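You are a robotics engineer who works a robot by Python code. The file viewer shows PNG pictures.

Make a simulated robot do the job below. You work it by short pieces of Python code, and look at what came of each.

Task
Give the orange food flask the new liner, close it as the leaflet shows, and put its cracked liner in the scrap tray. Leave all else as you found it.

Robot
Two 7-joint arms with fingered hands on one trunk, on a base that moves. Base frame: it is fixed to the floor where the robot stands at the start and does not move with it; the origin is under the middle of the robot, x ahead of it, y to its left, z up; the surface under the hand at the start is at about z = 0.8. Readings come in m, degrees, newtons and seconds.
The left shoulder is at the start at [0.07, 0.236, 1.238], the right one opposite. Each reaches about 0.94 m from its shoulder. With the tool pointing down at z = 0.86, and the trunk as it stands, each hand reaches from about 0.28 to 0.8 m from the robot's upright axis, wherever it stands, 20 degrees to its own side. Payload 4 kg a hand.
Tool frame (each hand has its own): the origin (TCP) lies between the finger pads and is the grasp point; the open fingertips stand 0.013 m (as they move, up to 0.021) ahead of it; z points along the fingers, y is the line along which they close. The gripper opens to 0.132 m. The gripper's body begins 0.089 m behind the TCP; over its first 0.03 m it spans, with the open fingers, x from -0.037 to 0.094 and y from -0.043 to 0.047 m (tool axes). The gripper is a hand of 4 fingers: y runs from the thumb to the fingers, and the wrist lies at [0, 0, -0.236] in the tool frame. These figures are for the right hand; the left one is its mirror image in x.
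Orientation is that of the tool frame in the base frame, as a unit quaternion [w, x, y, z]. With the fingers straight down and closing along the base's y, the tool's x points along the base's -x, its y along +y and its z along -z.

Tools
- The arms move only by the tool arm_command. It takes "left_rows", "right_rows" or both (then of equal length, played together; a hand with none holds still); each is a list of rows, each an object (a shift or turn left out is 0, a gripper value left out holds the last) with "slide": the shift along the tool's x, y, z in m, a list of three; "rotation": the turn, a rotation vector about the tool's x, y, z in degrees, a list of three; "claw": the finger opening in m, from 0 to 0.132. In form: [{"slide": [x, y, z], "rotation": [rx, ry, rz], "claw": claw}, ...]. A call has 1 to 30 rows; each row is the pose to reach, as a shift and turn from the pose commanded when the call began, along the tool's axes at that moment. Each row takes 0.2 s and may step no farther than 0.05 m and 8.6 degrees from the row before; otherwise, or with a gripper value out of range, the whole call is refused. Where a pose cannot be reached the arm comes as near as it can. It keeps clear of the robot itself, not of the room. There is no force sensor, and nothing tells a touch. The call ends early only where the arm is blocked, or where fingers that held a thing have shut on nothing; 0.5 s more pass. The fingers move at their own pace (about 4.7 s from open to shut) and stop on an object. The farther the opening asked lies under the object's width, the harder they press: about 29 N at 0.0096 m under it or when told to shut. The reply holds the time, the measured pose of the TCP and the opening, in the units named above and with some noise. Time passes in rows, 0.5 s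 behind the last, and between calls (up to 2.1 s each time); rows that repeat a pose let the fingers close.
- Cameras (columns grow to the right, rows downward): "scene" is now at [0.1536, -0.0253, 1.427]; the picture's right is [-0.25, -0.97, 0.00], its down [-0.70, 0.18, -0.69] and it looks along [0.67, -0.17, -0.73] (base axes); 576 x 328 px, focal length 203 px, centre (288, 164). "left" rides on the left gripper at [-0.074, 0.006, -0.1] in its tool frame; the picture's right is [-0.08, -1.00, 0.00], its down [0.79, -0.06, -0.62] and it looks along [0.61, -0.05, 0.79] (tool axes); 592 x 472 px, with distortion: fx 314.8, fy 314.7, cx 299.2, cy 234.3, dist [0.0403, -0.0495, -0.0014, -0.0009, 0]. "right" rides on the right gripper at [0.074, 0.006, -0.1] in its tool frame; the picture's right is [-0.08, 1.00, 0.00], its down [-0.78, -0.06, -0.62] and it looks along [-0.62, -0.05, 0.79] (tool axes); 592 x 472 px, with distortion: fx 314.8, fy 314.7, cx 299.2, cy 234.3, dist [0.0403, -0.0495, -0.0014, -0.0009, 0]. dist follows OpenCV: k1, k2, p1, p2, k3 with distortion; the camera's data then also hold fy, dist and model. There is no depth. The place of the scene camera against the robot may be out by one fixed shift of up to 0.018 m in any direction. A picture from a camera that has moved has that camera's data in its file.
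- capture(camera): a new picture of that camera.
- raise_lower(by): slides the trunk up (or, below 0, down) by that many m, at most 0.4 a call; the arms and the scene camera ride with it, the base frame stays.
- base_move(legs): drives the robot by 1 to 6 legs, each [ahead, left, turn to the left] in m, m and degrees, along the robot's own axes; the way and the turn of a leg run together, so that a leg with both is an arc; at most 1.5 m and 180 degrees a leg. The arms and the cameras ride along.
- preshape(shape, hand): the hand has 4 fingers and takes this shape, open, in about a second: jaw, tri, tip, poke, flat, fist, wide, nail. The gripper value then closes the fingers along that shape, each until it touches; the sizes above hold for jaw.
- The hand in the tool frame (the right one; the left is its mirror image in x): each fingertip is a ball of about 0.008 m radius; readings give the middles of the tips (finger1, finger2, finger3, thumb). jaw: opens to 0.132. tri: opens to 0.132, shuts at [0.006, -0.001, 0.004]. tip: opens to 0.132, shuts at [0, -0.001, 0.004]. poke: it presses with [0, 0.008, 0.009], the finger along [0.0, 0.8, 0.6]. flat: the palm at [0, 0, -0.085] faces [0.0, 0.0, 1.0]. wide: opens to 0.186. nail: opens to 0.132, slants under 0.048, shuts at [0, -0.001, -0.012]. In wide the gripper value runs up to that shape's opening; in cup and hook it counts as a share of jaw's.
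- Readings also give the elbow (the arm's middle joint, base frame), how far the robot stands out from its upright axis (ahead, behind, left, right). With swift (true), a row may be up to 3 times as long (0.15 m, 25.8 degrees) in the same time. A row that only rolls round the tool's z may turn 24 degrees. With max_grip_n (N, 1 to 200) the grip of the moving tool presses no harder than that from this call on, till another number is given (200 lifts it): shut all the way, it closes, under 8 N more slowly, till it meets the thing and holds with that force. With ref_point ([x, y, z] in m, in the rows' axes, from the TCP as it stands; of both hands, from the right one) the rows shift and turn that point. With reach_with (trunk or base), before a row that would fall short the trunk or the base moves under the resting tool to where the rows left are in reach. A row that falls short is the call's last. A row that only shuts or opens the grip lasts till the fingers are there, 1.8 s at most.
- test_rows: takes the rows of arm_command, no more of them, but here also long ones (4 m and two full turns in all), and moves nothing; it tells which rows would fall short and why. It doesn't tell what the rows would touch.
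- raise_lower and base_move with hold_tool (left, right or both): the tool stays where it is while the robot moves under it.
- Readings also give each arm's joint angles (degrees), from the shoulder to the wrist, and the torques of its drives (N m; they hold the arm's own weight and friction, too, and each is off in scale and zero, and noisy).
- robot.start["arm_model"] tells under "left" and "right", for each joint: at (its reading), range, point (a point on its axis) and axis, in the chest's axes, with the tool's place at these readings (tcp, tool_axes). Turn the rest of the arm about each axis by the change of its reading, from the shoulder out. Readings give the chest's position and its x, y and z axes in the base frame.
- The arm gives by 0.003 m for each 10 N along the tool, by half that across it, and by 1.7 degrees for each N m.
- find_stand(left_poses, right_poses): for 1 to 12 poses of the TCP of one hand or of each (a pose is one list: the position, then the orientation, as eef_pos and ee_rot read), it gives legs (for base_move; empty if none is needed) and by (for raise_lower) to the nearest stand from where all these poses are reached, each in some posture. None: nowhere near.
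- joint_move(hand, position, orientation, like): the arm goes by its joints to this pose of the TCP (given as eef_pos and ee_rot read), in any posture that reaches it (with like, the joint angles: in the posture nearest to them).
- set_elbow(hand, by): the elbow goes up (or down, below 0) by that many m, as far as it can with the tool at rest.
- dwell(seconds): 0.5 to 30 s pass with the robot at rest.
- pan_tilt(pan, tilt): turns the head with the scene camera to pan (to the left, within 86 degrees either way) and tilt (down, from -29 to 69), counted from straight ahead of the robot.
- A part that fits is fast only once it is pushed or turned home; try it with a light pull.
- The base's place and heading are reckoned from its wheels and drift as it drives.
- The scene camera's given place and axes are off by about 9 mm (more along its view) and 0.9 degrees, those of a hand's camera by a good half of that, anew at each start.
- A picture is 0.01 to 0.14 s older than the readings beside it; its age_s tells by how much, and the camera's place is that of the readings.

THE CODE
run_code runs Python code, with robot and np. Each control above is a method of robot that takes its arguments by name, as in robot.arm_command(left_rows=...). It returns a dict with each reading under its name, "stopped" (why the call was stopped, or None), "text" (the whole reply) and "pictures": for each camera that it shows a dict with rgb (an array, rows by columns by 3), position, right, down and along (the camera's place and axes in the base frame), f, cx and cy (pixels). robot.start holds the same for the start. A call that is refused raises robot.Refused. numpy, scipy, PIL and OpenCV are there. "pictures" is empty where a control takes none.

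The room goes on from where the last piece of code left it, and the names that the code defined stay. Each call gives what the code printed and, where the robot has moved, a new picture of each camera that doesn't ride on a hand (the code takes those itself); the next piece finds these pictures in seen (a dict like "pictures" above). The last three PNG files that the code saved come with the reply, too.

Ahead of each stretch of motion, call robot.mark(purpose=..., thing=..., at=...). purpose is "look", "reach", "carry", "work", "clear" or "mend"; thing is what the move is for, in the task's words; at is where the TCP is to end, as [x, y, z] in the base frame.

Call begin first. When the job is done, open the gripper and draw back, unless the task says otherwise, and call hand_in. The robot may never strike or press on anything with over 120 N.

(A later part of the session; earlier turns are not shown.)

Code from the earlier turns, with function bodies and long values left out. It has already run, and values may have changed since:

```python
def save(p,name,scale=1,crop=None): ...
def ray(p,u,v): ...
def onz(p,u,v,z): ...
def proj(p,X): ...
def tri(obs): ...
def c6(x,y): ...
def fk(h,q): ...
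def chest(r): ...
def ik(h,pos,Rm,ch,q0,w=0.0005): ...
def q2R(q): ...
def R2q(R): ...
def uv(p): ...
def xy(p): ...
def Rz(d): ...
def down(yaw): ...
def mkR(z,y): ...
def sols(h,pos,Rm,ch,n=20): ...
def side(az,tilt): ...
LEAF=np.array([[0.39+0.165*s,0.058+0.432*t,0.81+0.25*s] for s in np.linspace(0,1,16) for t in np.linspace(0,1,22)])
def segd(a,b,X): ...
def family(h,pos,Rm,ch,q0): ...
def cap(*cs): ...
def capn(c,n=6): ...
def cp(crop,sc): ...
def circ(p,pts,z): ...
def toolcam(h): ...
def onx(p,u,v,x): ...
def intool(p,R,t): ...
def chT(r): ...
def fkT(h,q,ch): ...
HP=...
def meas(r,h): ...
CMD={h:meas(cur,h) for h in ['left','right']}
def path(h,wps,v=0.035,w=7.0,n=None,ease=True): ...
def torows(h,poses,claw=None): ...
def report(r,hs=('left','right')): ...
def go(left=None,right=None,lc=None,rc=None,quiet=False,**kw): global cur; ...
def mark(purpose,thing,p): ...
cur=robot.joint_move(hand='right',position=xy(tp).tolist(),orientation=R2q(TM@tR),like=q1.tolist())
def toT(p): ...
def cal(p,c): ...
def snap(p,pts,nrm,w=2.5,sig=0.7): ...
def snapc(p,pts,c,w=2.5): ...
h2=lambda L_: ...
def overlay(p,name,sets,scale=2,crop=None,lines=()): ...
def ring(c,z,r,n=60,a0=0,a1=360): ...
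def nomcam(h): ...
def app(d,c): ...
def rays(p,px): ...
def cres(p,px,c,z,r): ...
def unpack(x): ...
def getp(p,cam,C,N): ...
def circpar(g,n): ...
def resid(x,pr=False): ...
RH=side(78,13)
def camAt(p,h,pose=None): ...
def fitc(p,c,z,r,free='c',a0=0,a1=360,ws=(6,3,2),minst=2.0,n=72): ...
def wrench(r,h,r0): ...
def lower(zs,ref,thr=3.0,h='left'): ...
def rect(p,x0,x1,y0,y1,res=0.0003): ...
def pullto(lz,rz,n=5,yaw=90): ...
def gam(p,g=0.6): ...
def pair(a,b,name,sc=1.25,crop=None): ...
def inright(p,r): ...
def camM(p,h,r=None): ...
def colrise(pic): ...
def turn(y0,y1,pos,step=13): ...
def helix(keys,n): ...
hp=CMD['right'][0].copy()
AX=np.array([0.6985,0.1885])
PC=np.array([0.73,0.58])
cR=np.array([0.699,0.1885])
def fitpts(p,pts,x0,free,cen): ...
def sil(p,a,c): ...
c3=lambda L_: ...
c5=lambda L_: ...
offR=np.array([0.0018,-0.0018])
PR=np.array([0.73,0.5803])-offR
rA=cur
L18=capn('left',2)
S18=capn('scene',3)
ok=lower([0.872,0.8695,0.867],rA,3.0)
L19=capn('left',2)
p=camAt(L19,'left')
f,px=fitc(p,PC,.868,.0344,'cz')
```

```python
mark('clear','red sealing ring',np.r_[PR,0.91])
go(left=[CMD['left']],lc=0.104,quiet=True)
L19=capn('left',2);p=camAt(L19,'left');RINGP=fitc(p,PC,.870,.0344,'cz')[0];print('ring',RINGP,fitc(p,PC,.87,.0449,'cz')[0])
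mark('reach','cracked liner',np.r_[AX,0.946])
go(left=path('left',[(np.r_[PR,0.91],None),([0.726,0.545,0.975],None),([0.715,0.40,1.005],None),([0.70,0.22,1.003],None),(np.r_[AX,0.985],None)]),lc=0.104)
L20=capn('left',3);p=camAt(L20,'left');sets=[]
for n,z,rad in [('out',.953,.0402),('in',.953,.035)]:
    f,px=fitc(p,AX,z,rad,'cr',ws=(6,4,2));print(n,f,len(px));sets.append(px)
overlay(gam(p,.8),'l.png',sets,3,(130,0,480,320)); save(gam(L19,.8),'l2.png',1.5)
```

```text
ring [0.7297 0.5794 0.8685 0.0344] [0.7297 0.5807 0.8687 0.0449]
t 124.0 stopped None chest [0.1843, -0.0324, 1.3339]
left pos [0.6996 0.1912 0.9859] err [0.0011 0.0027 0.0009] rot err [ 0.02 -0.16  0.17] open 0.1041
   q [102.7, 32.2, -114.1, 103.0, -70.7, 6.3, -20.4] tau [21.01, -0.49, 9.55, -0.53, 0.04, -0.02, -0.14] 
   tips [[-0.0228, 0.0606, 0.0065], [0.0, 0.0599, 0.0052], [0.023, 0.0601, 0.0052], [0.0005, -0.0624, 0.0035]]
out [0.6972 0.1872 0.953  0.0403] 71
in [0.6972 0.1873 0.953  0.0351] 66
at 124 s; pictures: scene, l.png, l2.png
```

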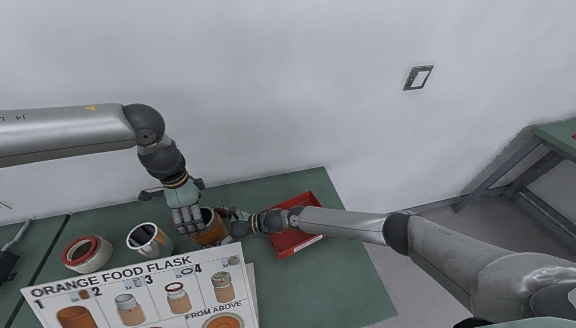

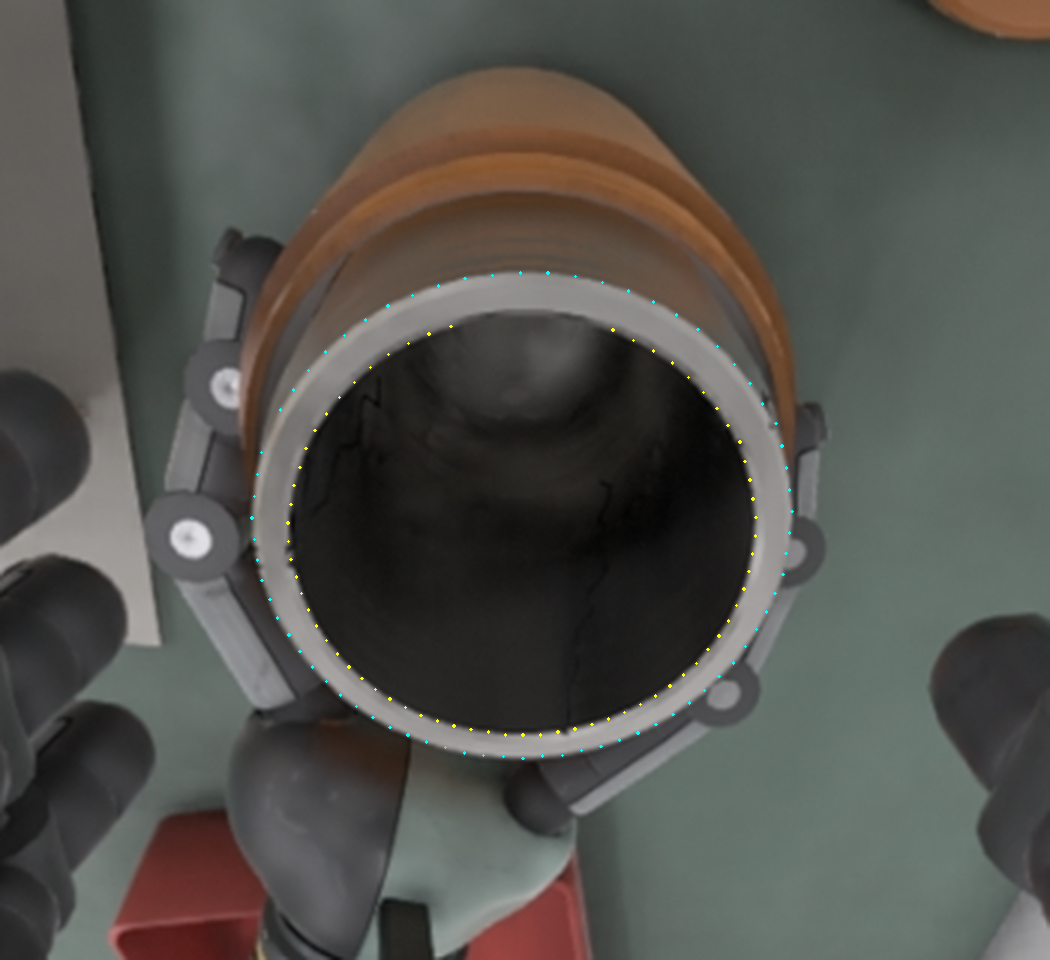

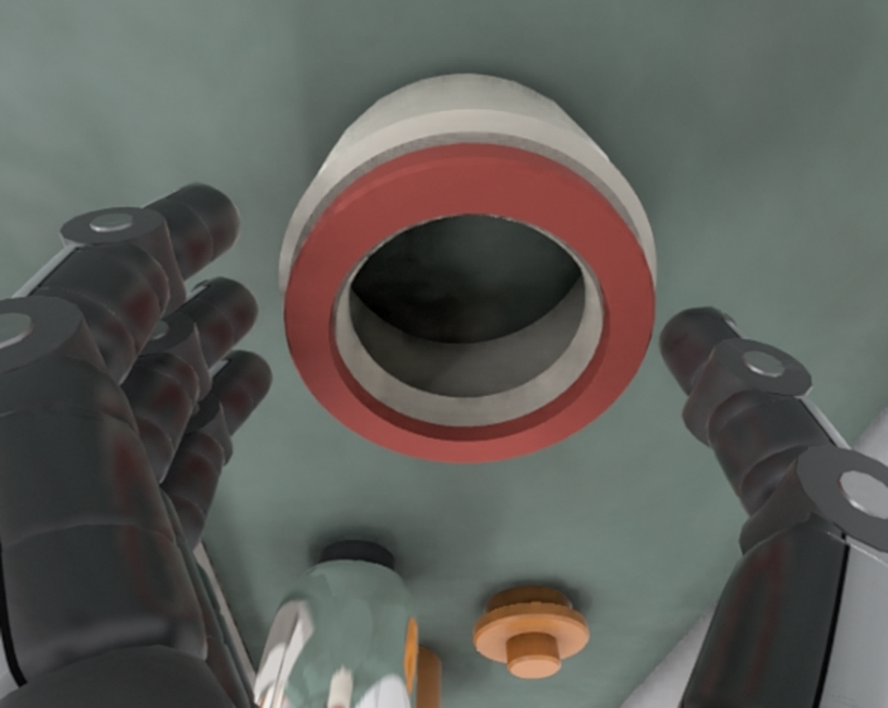

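```python
gL=np.array([0.6966,0.188,0.9455])
mark('reach','cracked liner',gL)
go(left=path('left',[(gL,None)],n=5),lc=0.094);rA=cur
L21=capn('left',2);p=camAt(L21,'left');OLD0=fitc(p,AX,.954,.035,'cz')[0];print(OLD0,fitc(p,AX,.954,.0401,'cz')[0])
R21=capn('right',2)
go(left=[CMD['left']],lc=0.0,max_grip_n=12)
L22=capn('left',2);p=camAt(L22,'left');print(fitc(p,AX,.954,.035,'cz')[0],wrench(cur,'left',rA))
mark('work','cracked liner (draw out of the shell)',gL+[0,0,0.012])
go(left=path('left',[(gL+[0,0,0.012],None)],n=4));print(wrench(cur,'left',rA),wrench(cur,'right',rA))
L23=capn('left',2);p=camAt(L23,'left');R23=capn('right',1)
print(fitc(p,AX,.966,.035,'cz')[0])
pair(gam(L22,.8),gam(L23,.8),'l.png');pair(gam(R21,.8),gam(R23,.8),'r.png')
```

```text
t 125.5 stopped None chest [0.1843, -0.0323, 1.3339]
left pos [0.6989 0.1904 0.943 ] err [ 0.0023  0.0024 -0.0025] rot err [ 0.02 -0.16  0.17] open 0.093
   q [98.3, 31.4, -115.6, 101.2, -67.7, 2.6, -21.4] tau [21.45, 0.1, 8.82, -0.05, -0.12, 0.01, -0.04] 
   tips [[-0.0231, 0.0557, 0.0045], [0.0002, 0.0542, 0.0052], [0.0228, 0.0539, 0.0043], [-0.0002, -0.0568, 0.0044]]
[0.6976 0.1869 0.955  0.035 ] [0.6976 0.187  0.9553 0.0401]
t 127.7 stopped None chest [0.1844, -0.0323, 1.3339]
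left pos [0.6986 0.1904 0.943 ] err [ 0.002   0.0024 -0.0025] rot err [-0.04 -0.25  0.17] open 0.0724
   q [98.3, 31.5, -115.6, 101.3, -67.7, 2.5, -21.3] tau [21.68, 0.04, 8.94, -0.08, -0.03, 0.09, 0.0] 
   tips [[-0.0229, 0.0399, 0.0047], [0.0001, 0.045, 0.0049], [0.0229, 0.0409, 0.0048], [-0.0001, -0.0501, 0.0029]]
[0.6985 0.1868 0.9551 0.035 ] (array([-0. ,  0.2, -0.5]), array([ 0.03, -0.05, -0.04]))
t 128.9 stopped None chest [0.1845, -0.0324, 1.3339]
left pos [0.6975 0.1905 0.9556] err [ 0.0009  0.0025 -0.0019] rot err [ 0.02 -0.16  0.17] open 0.0724
   q [99.4, 31.9, -114.9, 102.1, -68.8, 3.4, -20.9] tau [22.47, -1.05, 9.58, -1.04, -0.11, 0.18, 0.03] 
   tips [[-0.0229, 0.0399, 0.0047], [0.0001, 0.045, 0.0049], [0.0227, 0.0399, 0.005], [0.0003, -0.051, 0.0027]]
(array([-1.7,  1.7, -2.1]), array([-0.47, -0.56, -0.07])) (array([-0.3, -0.8,  0.5]), array([0.07, 0.03, 0.08]))
[0.6989 0.1869 0.9669 0.035 ]
at 129 s; pictures: scene, l.png, r.png
```

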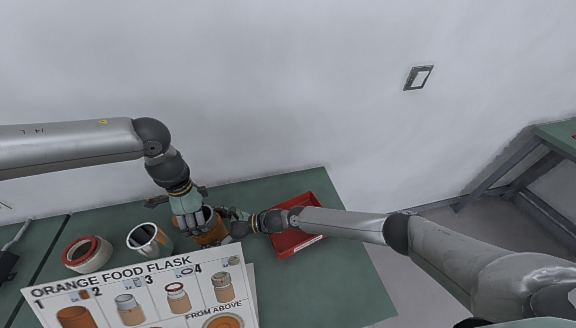

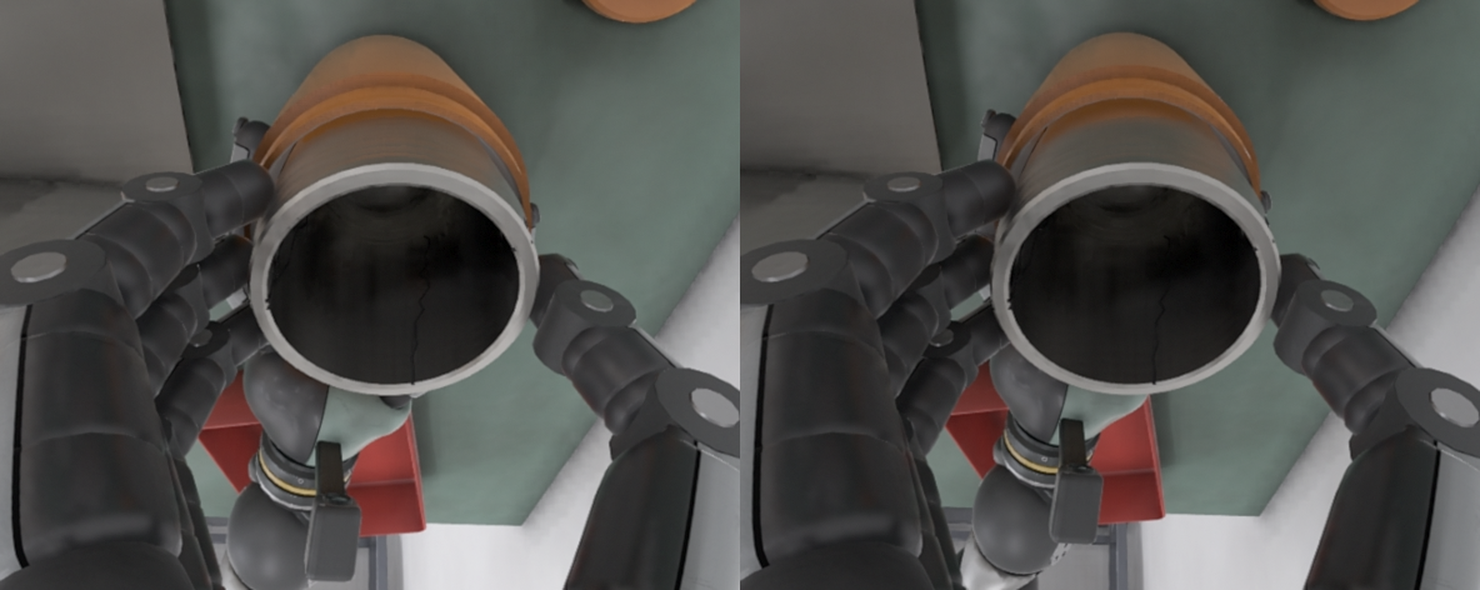

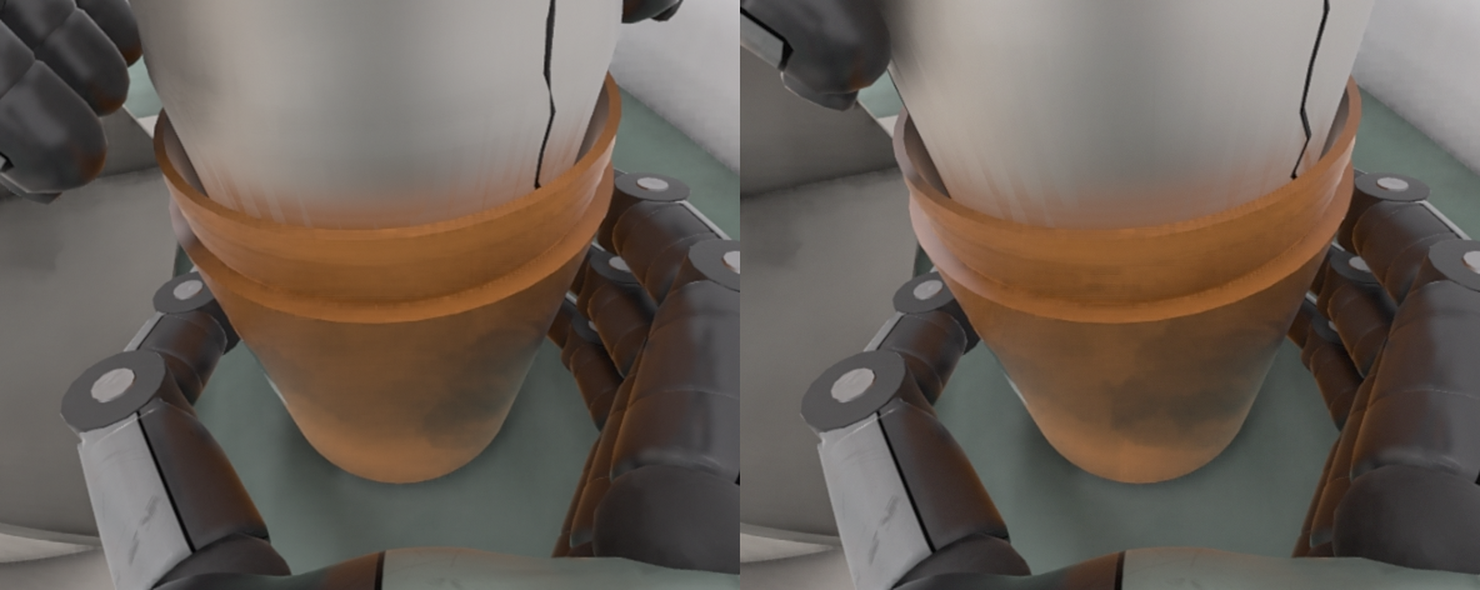

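```python
PT=np.array([0.667,-0.095])
mark('carry','cracked liner (to the scrap tray)',np.r_[PT,0.945])
go(left=path('left',[([0.6962,0.1888,1.082],None)],v=0.022));rA=cur
R24=capn('right',2);L24=capn('left',2);S24=capn('scene',2)
print(fitc(camAt(L24,'left'),AX,1.091,.035,'cz')[0])
save(gam(R24,.8),'r.png',2);save(gam(L24,.8),'l.png',1.5)
PARK=(np.array([0.615,-0.235,0.955]),side(68,13))
pr_=path('right',[(hp-RH[:,2]*0.075+[0,0,0.008],RH),([0.66,0.0,0.935],side(76,13)),PARK],n=15)
pr_=pr_+[pr_[-1]]*6
pl_=[CMD['left']]*2+path('left',[([0.695,0.178,1.098],None),([0.685,0.09,1.095],None),([0.672,-0.06,1.06],None),(np.r_[PT,1.01],None),(np.r_[PT,0.954],None)],n=19)
print(robot.test_rows(left_rows=torows('left',pl_),right_rows=torows('right',pr_))['text'])
ch=chT(cur);ql=np.array(cur['left_joint angles']);qr=np.array(cur['right_joint angles'])
for (a,A),(b,B) in zip(pl_,pr_):
    ql,e1,p1=ik('left',a,A,ch,ql);qr,e2,p2=ik('right',b,B,ch,qr);H=HP@B.T+b
    print(a.round(3),b.round(3),'gap %.3f'%np.linalg.norm(H[:,:2]-a[:2],axis=1).min(),'leaf %.3f'%min(np.linalg.norm(LEAF-x,axis=1).min() for x in H),'zmin %.3f'%H[:,2].min())
print(ql,e1,qr,e2,p2[3])
```

```text
t 130.9 stopped None chest [0.1843, -0.0339, 1.3325]
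left pos [0.6947 0.1899 1.0821] err [-0.0015  0.0011  0.0001] rot err [ 0.02 -0.16  0.17] open 0.0723
   q [118.1, 31.9, -117.1, 107.4, -71.9, 18.8, -17.2] tau [20.59, -1.58, 9.72, -2.68, -0.11, 0.05, -0.01] 
   tips [[-0.0229, 0.0399, 0.0047], [0.0001, 0.045, 0.0049], [0.0227, 0.0399, 0.005], [0.0003, -0.051, 0.0027]]
[0.6985 0.1877 1.0914 0.035 ]
every row is in reach
left fingertips at the last pose, as now bent (base frame): [[0.579, -0.251, 0.948], [0.567, -0.271, 0.948], [0.566, -0.295, 0.949], [0.66, -0.3, 0.951]]
right fingertips at the last pose, as now bent (base frame): [[0.567, -0.43, 0.977], [0.563, -0.434, 0.955], [0.56, -0.438, 0.932], [0.475, -0.365, 0.955]]
[0.696 0.189 1.082] [0.696 0.169 0.875] gap 0.081 leaf 0.133 zmin 0.841
[0.696 0.189 1.082] [0.692 0.146 0.883] gap 0.086 leaf 0.124 zmin 0.848
[0.695 0.182 1.095] [0.686 0.121 0.891] gap 0.095 leaf 0.116 zmin 0.857
[0.694 0.171 1.098] [0.68  0.093 0.902] gap 0.105 leaf 0.112 zmin 0.868
[0.692 0.155 1.098] [0.674 0.063 0.915] gap 0.113 leaf 0.111 zmin 0.881
[0.69  0.136 1.097] [0.667 0.032 0.927] gap 0.121 leaf 0.102 zmin 0.893
[0.687 0.113 1.096] [ 0.66  -0.001  0.935] gap 0.129 leaf 0.096 zmin 0.901
[0.685 0.09  1.095] [ 0.653 -0.035  0.94 ] gap 0.138 leaf 0.102 zmin 0.906
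[0.683 0.067 1.093] [ 0.646 -0.068  0.944] gap 0.148 leaf 0.118 zmin 0.910
[0.681 0.042 1.09 ] [ 0.64  -0.101  0.948] gap 0.156 leaf 0.140 zmin 0.914
[0.679 0.017 1.086] [ 0.634 -0.133  0.951] gap 0.163 leaf 0.165 zmin 0.917
[ 0.677 -0.008  1.08 ] [ 0.628 -0.163  0.953] gap 0.169 leaf 0.190 zmin 0.919
[ 0.675 -0.03   1.073] [ 0.623 -0.191  0.954] gap 0.174 leaf 0.214 zmin 0.920
[ 0.673 -0.05   1.065] [ 0.619 -0.215  0.955] gap 0.178 leaf 0.236 zmin 0.921
[ 0.671 -0.067  1.055] [ 0.615 -0.235  0.955] gap 0.180 leaf 0.254 zmin 0.921
[ 0.669 -0.083  1.038] [ 0.615 -0.235  0.955] gap 0.167 leaf 0.254 zmin 0.921
[ 0.667 -0.094  1.019] [ 0.615 -0.235  0.955] gap 0.157 leaf 0.254 zmin 0.921
[ 0.667 -0.095  1.001] [ 0.615 -0.235  0.955] gap 0.156 leaf 0.254 zmin 0.921
[ 0.667 -0.095  0.984] [ 0.615 -0.235  0.955] gap 0.156 leaf 0.254 zmin 0.921
[ 0.667 -0.095  0.968] [ 0.615 -0.235  0.955] gap 0.156 leaf 0.254 zmin 0.921
[ 0.667 -0.095  0.954] [ 0.615 -0.235  0.955] gap 0.156 leaf 0.254 zmin 0.921
[  99.7687  -12.5737 -116.65     76.2764  -64.006    15.8742   -0.062 ] 4.202623620244412e-08 [ 23.0263  81.3366 -72.6741 103.3878   7.753   43.7341 138.7928] 1.3257317051555821e-12 [ 0.2957 -0.552   1.2615]
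at 131 s; pictures: scene, r.png, l.png
```

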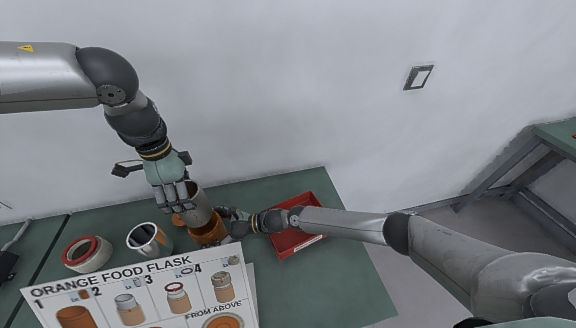

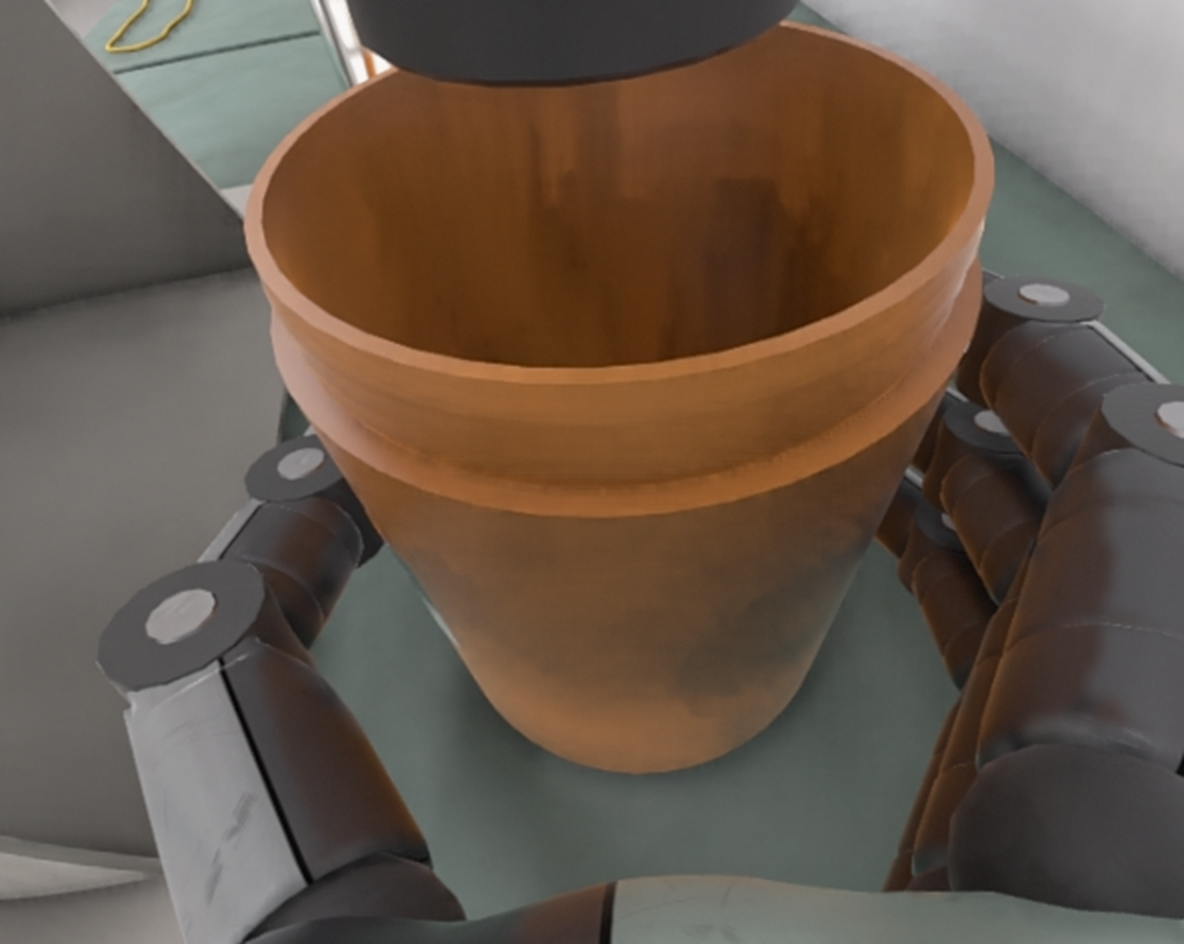

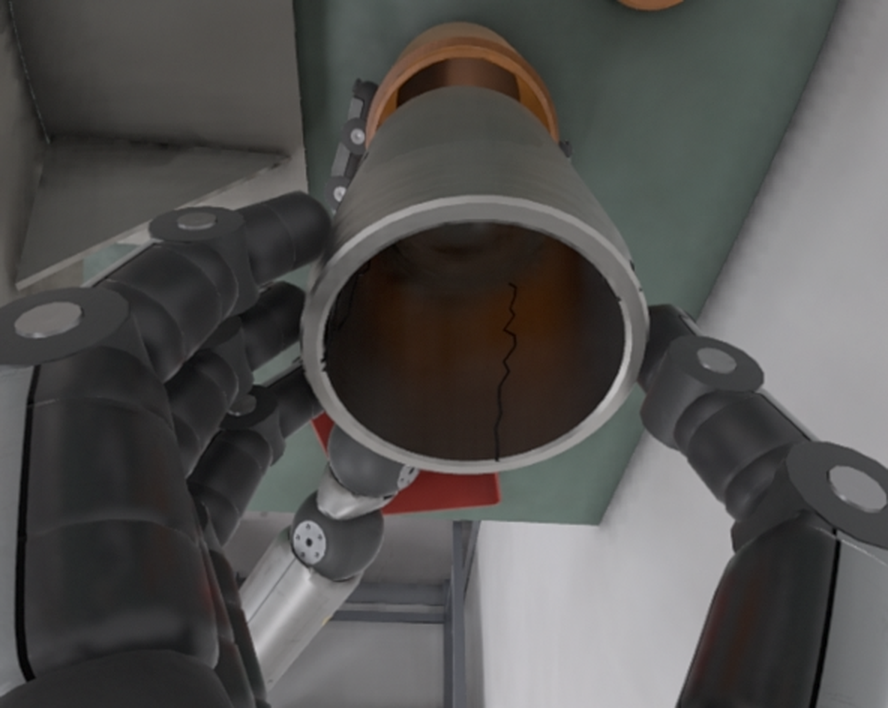

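```python
pR=camAt(R24,'right',(hp+[0,0,0.001],RH))
foot=fitpts(pR,[(372,50),(420,74),(480,84),(540,87),(620,81),(700,61),(770,30)],[.699,.1885,.944,.0237],[0,1,2],(285,-10))[0];print('foot',foot)
print('lip',fitc(pR,cR,.9278,.045,'czr',ws=(3,2))[0],fitc(pR,cR,.9278,.045,'cz',ws=(3,2))[0])
PARK=(np.array([0.62,-0.215,0.95]),side(69,13))
mark('clear','orange food flask (right hand makes room over the scrap tray)',PARK[0])
go(right=[CMD['right']],rc=0.125,quiet=True);print(cur['right_opening'])
pr_=path('right',[(hp-RH[:,2]*0.075+[0,0,0.008],RH),([0.66,0.0,0.935],side(76,13)),PARK],n=15);pr_=pr_+[pr_[-1]]*6
mark('carry','cracked liner (to the scrap tray)',np.r_[PT,0.945])
go(left=pl_,right=pr_);rA=cur
R25=capn('right',2);L25=capn('left',2)
save(gam(R25,.8),'r.png',2);save(gam(L25,.8),'l.png',1.5)
```

```text
foot [0.696  0.188  0.9433 0.0237]
lip [0.6863 0.1267 0.9557 0.0126] [0.6986 0.1886 0.9278 0.045 ]
0.1248
t 137.8 stopped None chest [0.183, -0.038, 1.3333]
left pos [ 0.6672 -0.0945  0.9534] err [ 0.0002  0.0005 -0.0006] rot err [ 0.02 -0.16  0.17] open 0.0723
   q [100.6, -12.0, -117.2, 78.2, -63.0, 15.7, 1.4] tau [22.77, 2.4, 9.05, -2.26, -0.05, 0.04, -0.02] 
   tips [[-0.0232, 0.0392, 0.0048], [0.0001, 0.045, 0.0049], [0.0227, 0.0399, 0.005], [0.0003, -0.051, 0.0027]]
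right pos [ 0.6195 -0.216   0.9501] err [-0.0005 -0.001   0.0001] rot err [-0.26  0.22  0.24] open 0.1254
   q [20.8, 79.2, -68.6, 104.5, 3.6, 41.5, 136.3] tau [9.65, 15.15, 8.04, 3.94, 1.3, 0.71, -0.04] 
   tips [[0.0227, 0.0713, 0.0048], [-0.0004, 0.071, 0.0057], [-0.0228, 0.0707, 0.0053], [0.0003, -0.0711, 0.004]]
at 138 s; pictures: scene, r.png, l.png
```

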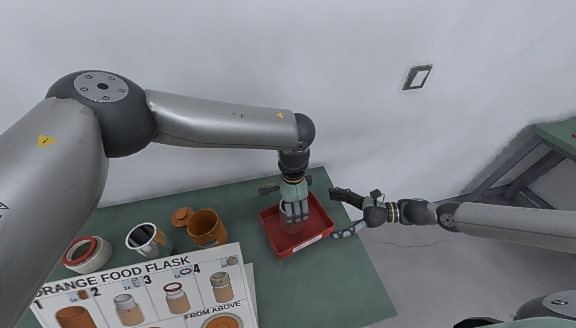

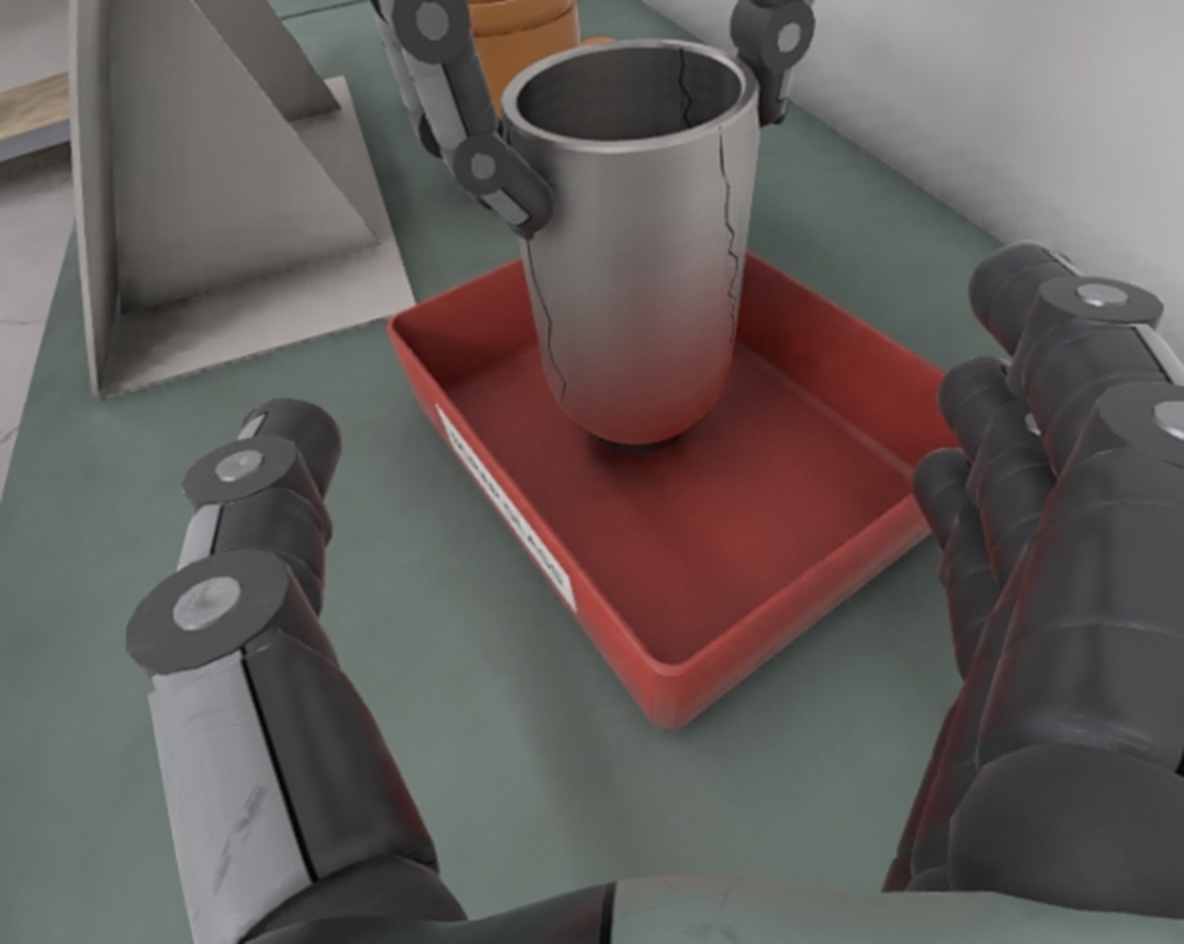

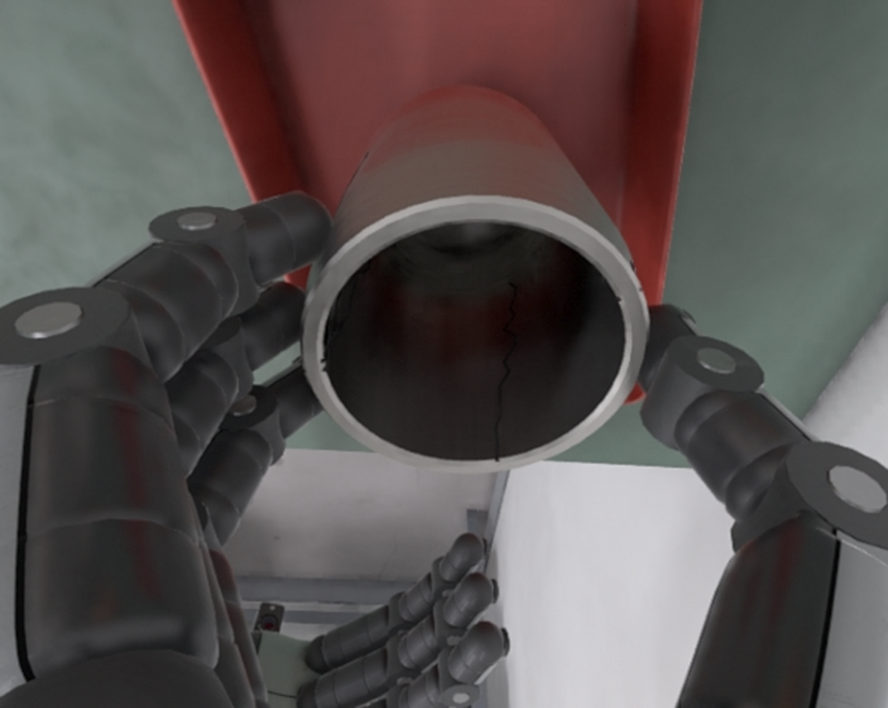

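```python
p=camAt(L25,'left');pR=camAt(R25,'right')
print('far rim',[onz(p,x/1.5,y/1.5,0.857) for x,y in [(700,5),(665,295),(641,400)]])
print('rim',[onz(pR,x/2,y/2,0.857) for x,y in [(390,320),(668,672),(750,253),(940,372),(910,497)]])
PT=np.array([0.703,-0.149])
pl_=path('left',[(np.r_[PT,0.951],None)],v=0.015)
print(robot.test_rows(left_rows=torows('left',pl_+[(np.r_[PT,0.938],down(90)),(np.r_[PT,1.0],down(90))]))['text'])
ch=chT(cur);print(ik('left',np.r_[PT,0.94],down(90),ch,np.array(cur['left_joint angles']))[:2])
for az in (78,72):
    q,e,pts=ik('right',hp,side(az,13),ch,np.array([38,21,-79,75,-10,18,127.]))
    Ln=np.array([[.705,-.15,z] for z in np.linspace(.8,.955,10)])
    print(az,q.round(),pts[3:6],'liner',min(segd(pts[3],pts[4],Ln),segd(pts[4],pts[5],Ln)),'leaf',min(segd(pts[3],pts[4],LEAF),segd(pts[4],hp,LEAF)))
```

```text
far rim [array([ 0.7416, -0.0249,  0.857 ]), array([ 0.7685, -0.1338,  0.857 ]), array([ 0.779 , -0.2009,  0.857 ])]
rim [array([ 0.5719, -0.0204,  0.857 ]), array([ 0.6212, -0.2322,  0.857 ]), array([ 0.7529, -0.0518,  0.857 ]), array([ 0.778, -0.162,  0.857]), array([ 0.727 , -0.2085,  0.857 ])]
every row is in reach
left fingertips at the last pose, as now bent (base frame): [[0.599, -0.313, 0.995], [0.586, -0.333, 0.995], [0.585, -0.357, 0.995], [0.678, -0.362, 0.997]]
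(array([ 82.8616, -22.    , -96.2715,  43.2926, -82.1273,  -1.9058,
       -24.8092]), np.float64(0.003681943126610196))
78 [ 39.  20. -79.  74. -10.  18. 127.] [[ 0.4681 -0.3064  1.0734]
 [ 0.6236 -0.102   0.9572]
 [ 0.6523 -0.0381  0.9216]] liner 0.09447475552146918 leaf 0.1642708480809132
72 [ 35.  21. -77.  78.  -6.  11. 127.] [[ 0.4508 -0.3113  1.0616]
 [ 0.5978 -0.0977  0.951 ]
 [ 0.629  -0.0319  0.9216]] liner 0.11936467126814751 leaf 0.15225756201532317
at 138 s; pictures: scene
```

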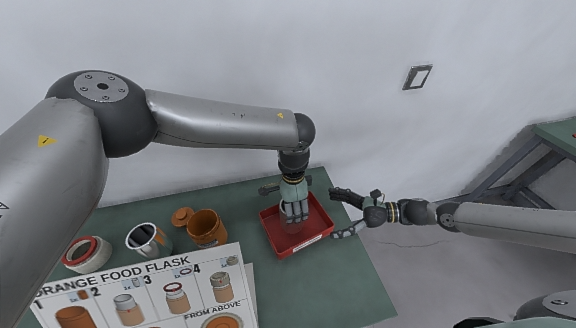

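```python
PT=np.array([0.702,-0.128])
q,e,_=ik('left',np.r_[PT,0.94],down(90),ch,np.array(cur['left_joint angles']));print(q,e)
if e<0.001:
    mark('carry','cracked liner (to the scrap tray)',np.r_[PT,0.943])
    go(left=path('left',[(np.r_[PT,0.950],None)],v=0.012));rA=cur
    ok=lower([0.9455,0.943,0.9405,0.938],rA,3.0)
    R26=capn('right',2);L26=capn('left',2)
    print(fitc(camAt(L26,'left'),PT+[.002,-.001],CMD['left'][0][2]+.0094,.035,'cz')[0])
    save(gam(R26,.8),'r.png',2);save(gam(L26,.8),'l.png',1.5)
```

```text
[  97.6459  -21.0481 -122.9166   59.8225  -61.3595   23.498    -5.4822] 1.3971808886735744e-06
t 139.5 stopped None chest [0.1828, -0.0383, 1.3333]
left pos [ 0.7041 -0.1259  0.9493] err [ 0.0021  0.0021 -0.0007] rot err [0.   0.   0.17] open 0.0723
   q [98.7, -20.2, -120.8, 61.4, -63.0, 22.6, -5.3] tau [22.99, 2.08, 7.59, -3.08, -0.11, 0.01, 0.02] 
   tips [[-0.0232, 0.0392, 0.0048], [0.0001, 0.045, 0.0049], [0.0227, 0.0399, 0.005], [0.0003, -0.051, 0.0027]]
z 0.9455 F [-0.3  1.1  1.9] M [-0.12 -0.05  0.04] err [ 0.0001  0.0006 -0.0005]
z 0.943 F [-1.8 -0.   3.9] M [ 0.01 -0.43  0.14] err [0.0009 0.0024 0.0002]
[ 0.7043 -0.1291  0.9526  0.035 ]
at 141 s; pictures: scene, r.png, l.png
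```

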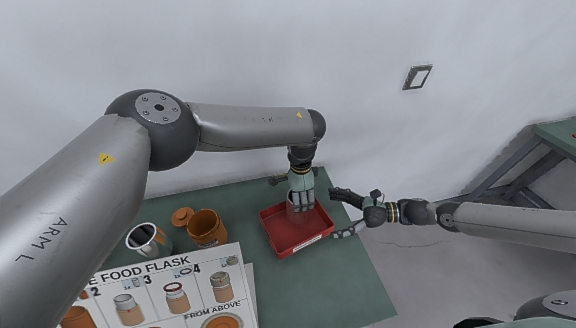

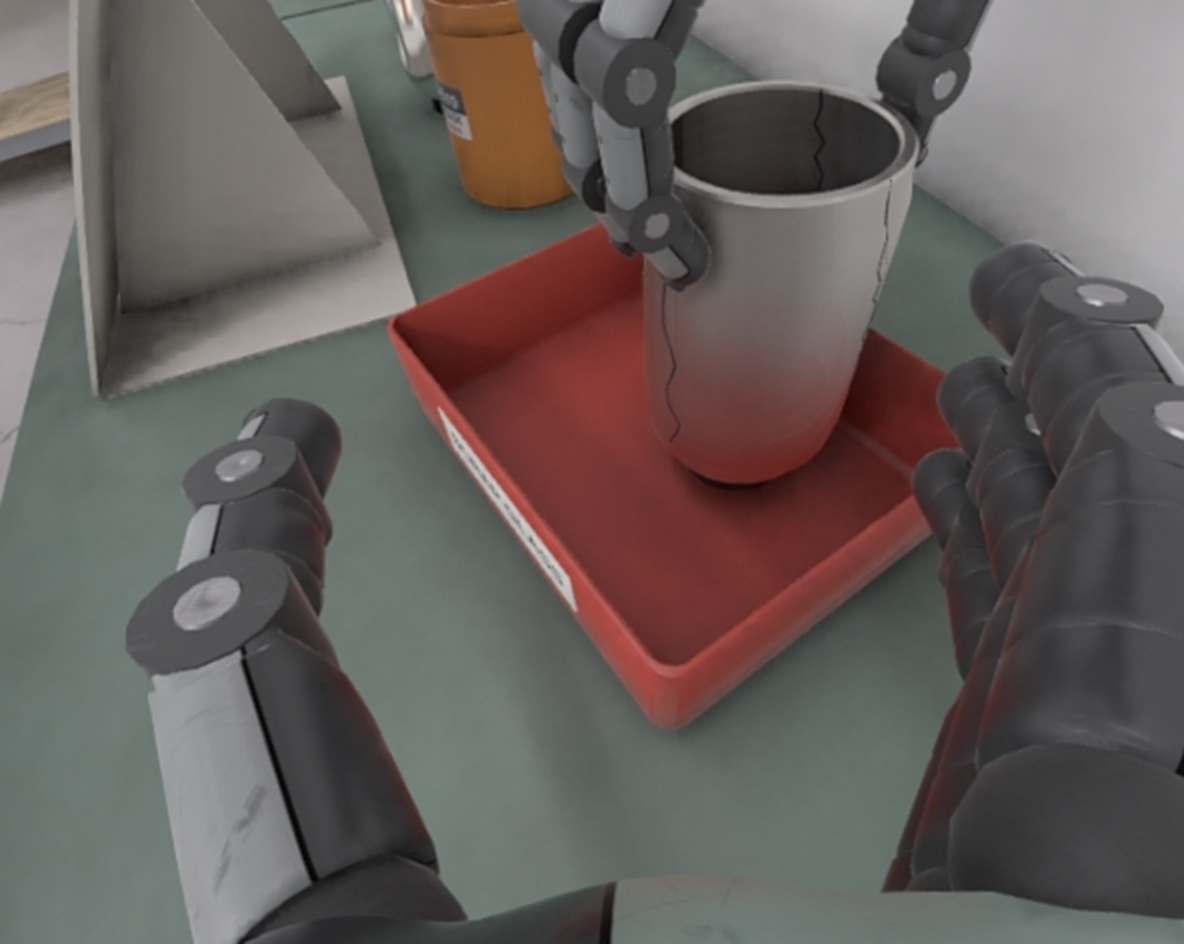

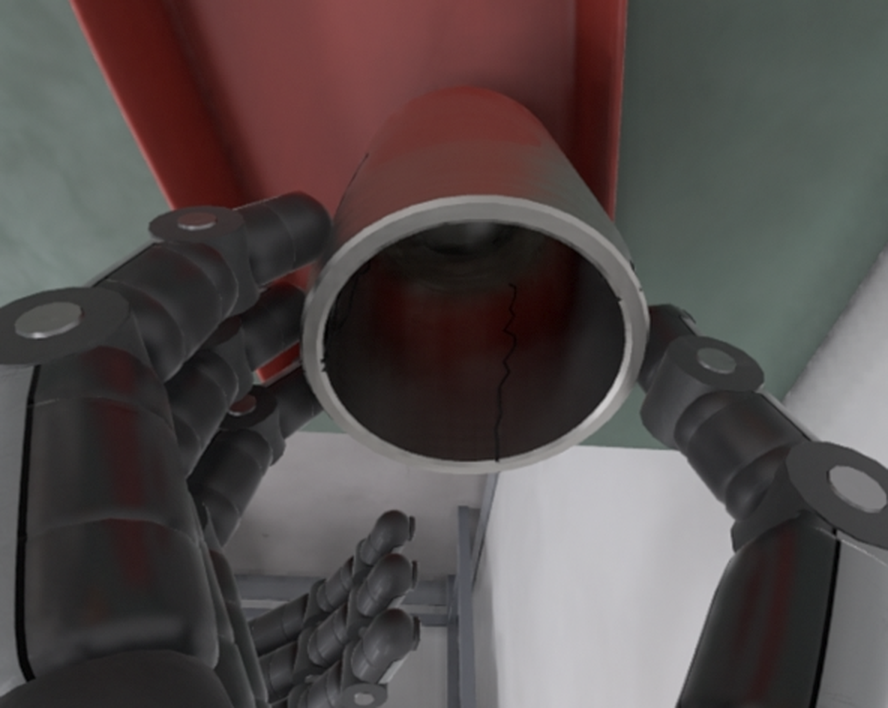

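```python
lower([0.9418],rA,3.0)
mark('clear','cracked liner',np.r_[PT,0.99])
go(left=[CMD['left']],lc=0.104,quiet=True)
R27=capn('right',1);L27=capn('left',1);f=fitc(camAt(L27,'left'),PT+[.002,-.001],.952,.035,'cz')[0];print(f,cur['left_opening'])
if np.linalg.norm(f[:2]-PT)<0.007:
    NL=np.array([0.6827,0.3519])
    mark('reach','new liner',np.r_[NL,0.94])
    go(left=path('left',[(np.r_[PT,0.985],None),([0.70,-0.09,1.01],None),([0.695,0.145,1.005],None)]))
    L28=capn('left',4);R28=capn('right',2);p=camAt(L28,'left')
    f,px=fitc(p,AX,.928,.045,'cz',ws=(3,2));print('lip',f,len(px))
    overlay(gam(p,.6),'l.png',[px],4,(170,0,440,200));save(gam(R28,.8),'r.png',1.5)
```

```text
z 0.9418 F [0.  1.2 5.8] M [-0.17  0.   -0.04] err [0.0006 0.0019 0.0011]
[ 0.7046 -0.1292  0.9536  0.035 ] 0.1043
t 146.0 stopped None chest [0.1838, -0.0351, 1.3333]
left pos [0.6951 0.1463 1.0046] err [ 0.0001  0.0013 -0.0004] rot err [ 0.02 -0.16  0.07] open 0.1048
   q [108.8, 25.0, -119.0, 104.0, -65.8, 11.4, -13.1] tau [21.62, -0.37, 8.48, -1.98, -0.16, 0.16, -0.05] 
   tips [[-0.0235, 0.0588, 0.0057], [0.0003, 0.0599, 0.0065], [0.0228, 0.0603, 0.0049], [0.0002, -0.0619, 0.003]]
lip [0.6993 0.1874 0.9276 0.045 ] 44
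at 146 s; pictures: scene, l.png, r.png
```

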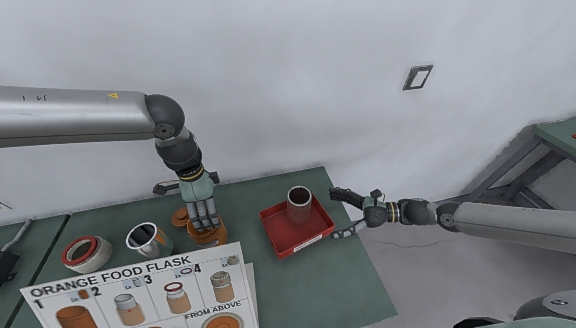

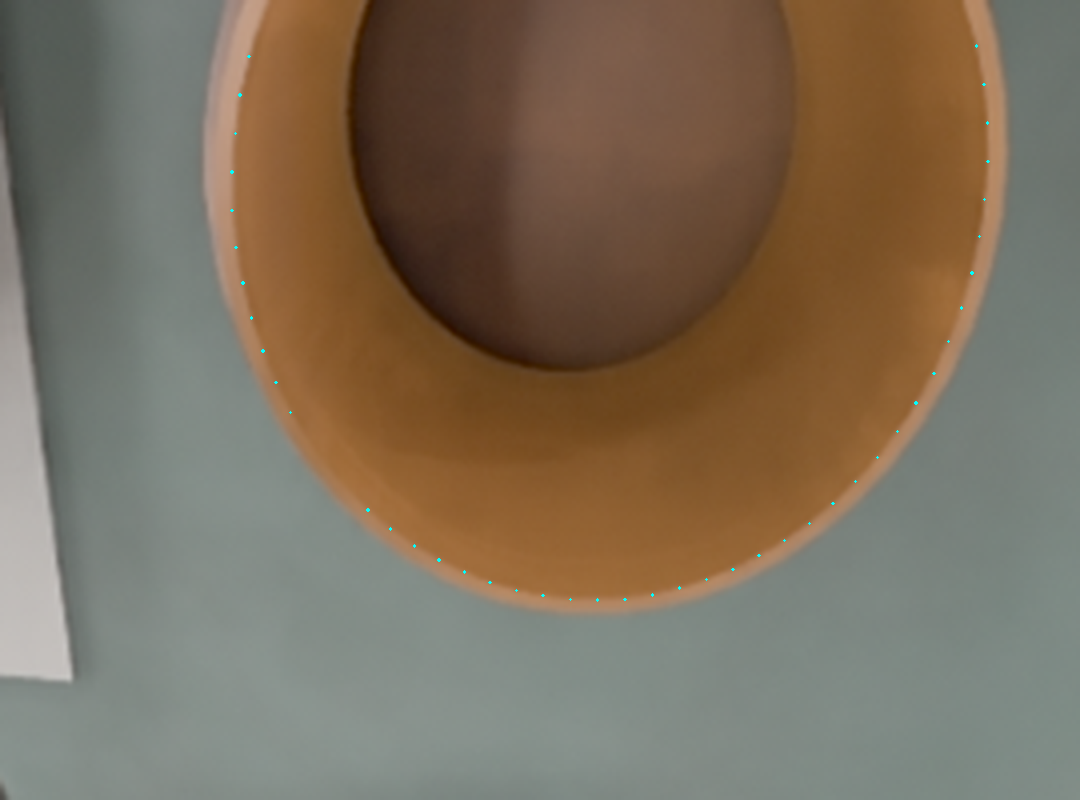

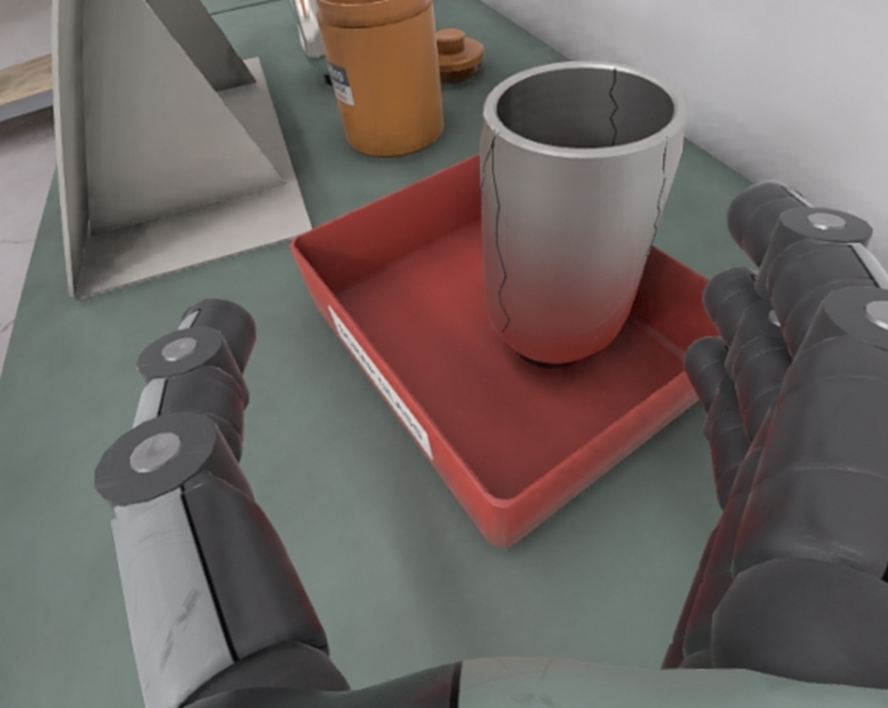

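```python
def spheres(h,p,R,pts):
    s=-1 if h=='left' else 1;S_=[]
    for x in (-.023,0,.023):
        for y,z in [(.072,.005),(.071,-.017),(.066,-.033),(.060,-.05),(.047,-.072),(.033,-.095)]: S_.append([x,y,z,.012])
    for y,z in [(-.073,.004),(-.072,-.017),(-.066,-.033),(-.060,-.05),(-.047,-.072),(-.033,-.095)]: S_.append([0,y,z,.013])
    S_+=[[0,0,-.12,.05],[0,0,-.16,.035],[0,0,-.2,.04],[0,0,-.236,.043],[s*.08,.005,-.115,.02]]
    S_=np.array(S_);W=np.c_[S_[:,:3]@R.T+p,S_[:,3]]
    A=[np.r_[pts[5]+(pts[4]-pts[5])*t,.042] for t in (.5,1)]+[np.r_[pts[4]+(pts[3]-pts[4])*t,.045] for t in np.linspace(.1,1,10)]
    return np.r_[W,A]
def cyl(W,c,r,top):
    dr=np.linalg.norm(W[:,:2]-c,axis=1)-r;dz=W[:,2]-top
    return (np.hypot(np.maximum(dr,0),np.maximum(dz,0))-W[:,3]).min()
TRC=np.array([[.732,.014],[.572,-.022],[.621,-.234],[.779,-.2],[.732,.014]])
RIM=np.array([np.r_[TRC[i]+(TRC[i+1]-TRC[i])*t,.858] for i in range(4) for t in np.linspace(0,1,30)])
GUS=np.array([[.578-(.578-.505)*t,v,.803+.2*t] for t in np.linspace(0,1,20) for v in (.147,.395)]);LG=np.r_[LEAF,GUS]
def pd(W,X): return (np.linalg.norm(W[:,None,:3]-X[None],axis=2).min(1)-W[:,3]).min()
RH2=side(70,13);SC=np.array([0.6989,0.1884]);hp2=np.r_[SC,0.8692]-RH2@np.array([0,-0.0015,0.002])
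pr_=path('right',[([0.605,-0.19,0.99],None),([0.607,-0.10,1.005],None),([0.637,0.015,0.97],RH2),(hp2-RH2[:,2]*0.075+[0,0,0.014],RH2),(hp2,RH2)],v=0.03)
qr=np.array(cur['right_joint angles']);ch=chT(cur)
for b,B in pr_:
    qr,e2,p2=ik('right',b,B,ch,qr);W=spheres('right',b,B,p2)
    print(b.round(3),'liner %.3f leaf %.3f rim %.3f shell %.3f'%(cyl(W,[.7046,-.129],.0405,.954),pd(W,LG),pd(W,RIM),cyl(W,SC,.051,.928)),qr.round())
```

```text
[ 0.613 -0.209  0.966] liner 0.052 leaf 0.228 rim 0.074 shell 0.336 [ 21.  81. -68. 107.   4.  40. 137.]
[ 0.607 -0.2    0.982] liner 0.049 leaf 0.217 rim 0.088 shell 0.332 [ 21.  83. -68. 111.   5.  38. 138.]
[ 0.605 -0.187  0.991] liner 0.039 leaf 0.204 rim 0.098 shell 0.323 [ 21.  83. -68. 114.   4.  36. 139.]
[ 0.605 -0.168  0.997] liner 0.025 leaf 0.184 rim 0.107 shell 0.307 [ 22.  82. -67. 116.   3.  32. 138.]
[ 0.606 -0.143  1.002] liner 0.014 leaf 0.159 rim 0.118 shell 0.286 [ 22.  81. -67. 119.   2.  28. 138.]
[ 0.606 -0.115  1.005] liner 0.015 leaf 0.131 rim 0.127 shell 0.263 [ 23.  78. -67. 121.   1.  24. 138.]
[ 0.608 -0.089  1.004] liner 0.015 leaf 0.106 rim 0.129 shell 0.241 [ 24.  74. -67. 122.  -1.  19. 137.]
[ 0.613 -0.062  1.   ] liner 0.011 leaf 0.081 rim 0.122 shell 0.216 [ 25.  70. -68. 121.  -2.  16. 136.]
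[ 0.62  -0.036  0.991] liner 0.011 leaf 0.061 rim 0.112 shell 0.189 [ 26.  65. -68. 120.  -4.  13. 135.]
[ 0.629 -0.01   0.981] liner 0.014 leaf 0.050 rim 0.095 shell 0.162 [ 28.  60. -69. 117.  -5.  11. 134.]
[0.637 0.015 0.97 ] liner 0.024 leaf 0.052 rim 0.078 shell 0.135 [ 28.  55. -70. 114.  -6.   9. 133.]
[0.645 0.038 0.957] liner 0.031 leaf 0.056 rim 0.064 shell 0.111 [ 29.  51. -71. 111.  -6.   8. 132.]
[0.653 0.06  0.942] liner 0.032 leaf 0.067 rim 0.052 shell 0.088 [ 29.  46. -72. 107.  -6.   7. 131.]
[0.661 0.08  0.926] liner 0.035 leaf 0.055 rim 0.042 shell 0.067 [ 30.  42. -72. 103.  -6.   7. 129.]
[0.668 0.1   0.911] liner 0.032 leaf 0.048 rim 0.030 shell 0.048 [ 30.  38. -73.  98.  -6.   8. 128.]
[0.676 0.12  0.899] liner 0.029 leaf 0.047 rim 0.020 shell 0.033 [ 31.  34. -74.  94.  -6.   8. 128.]
[0.682 0.139 0.89 ] liner 0.030 leaf 0.047 rim 0.018 shell 0.022 [ 31.  30. -74.  90.  -6.   8. 127.]
[0.689 0.156 0.882] liner 0.033 leaf 0.052 rim 0.021 shell 0.013 [ 32.  27. -75.  87.  -6.   8. 127.]
[0.695 0.172 0.875] liner 0.034 leaf 0.057 rim 0.022 shell 0.009 [ 32.  24. -75.  83.  -5.   9. 126.]
[0.7   0.186 0.87 ] liner 0.037 leaf 0.061 rim 0.018 shell 0.008 [ 33.  21. -75.  80.  -5.   9. 126.]
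at 146 s; pictures: none, as the robot has not moved
```

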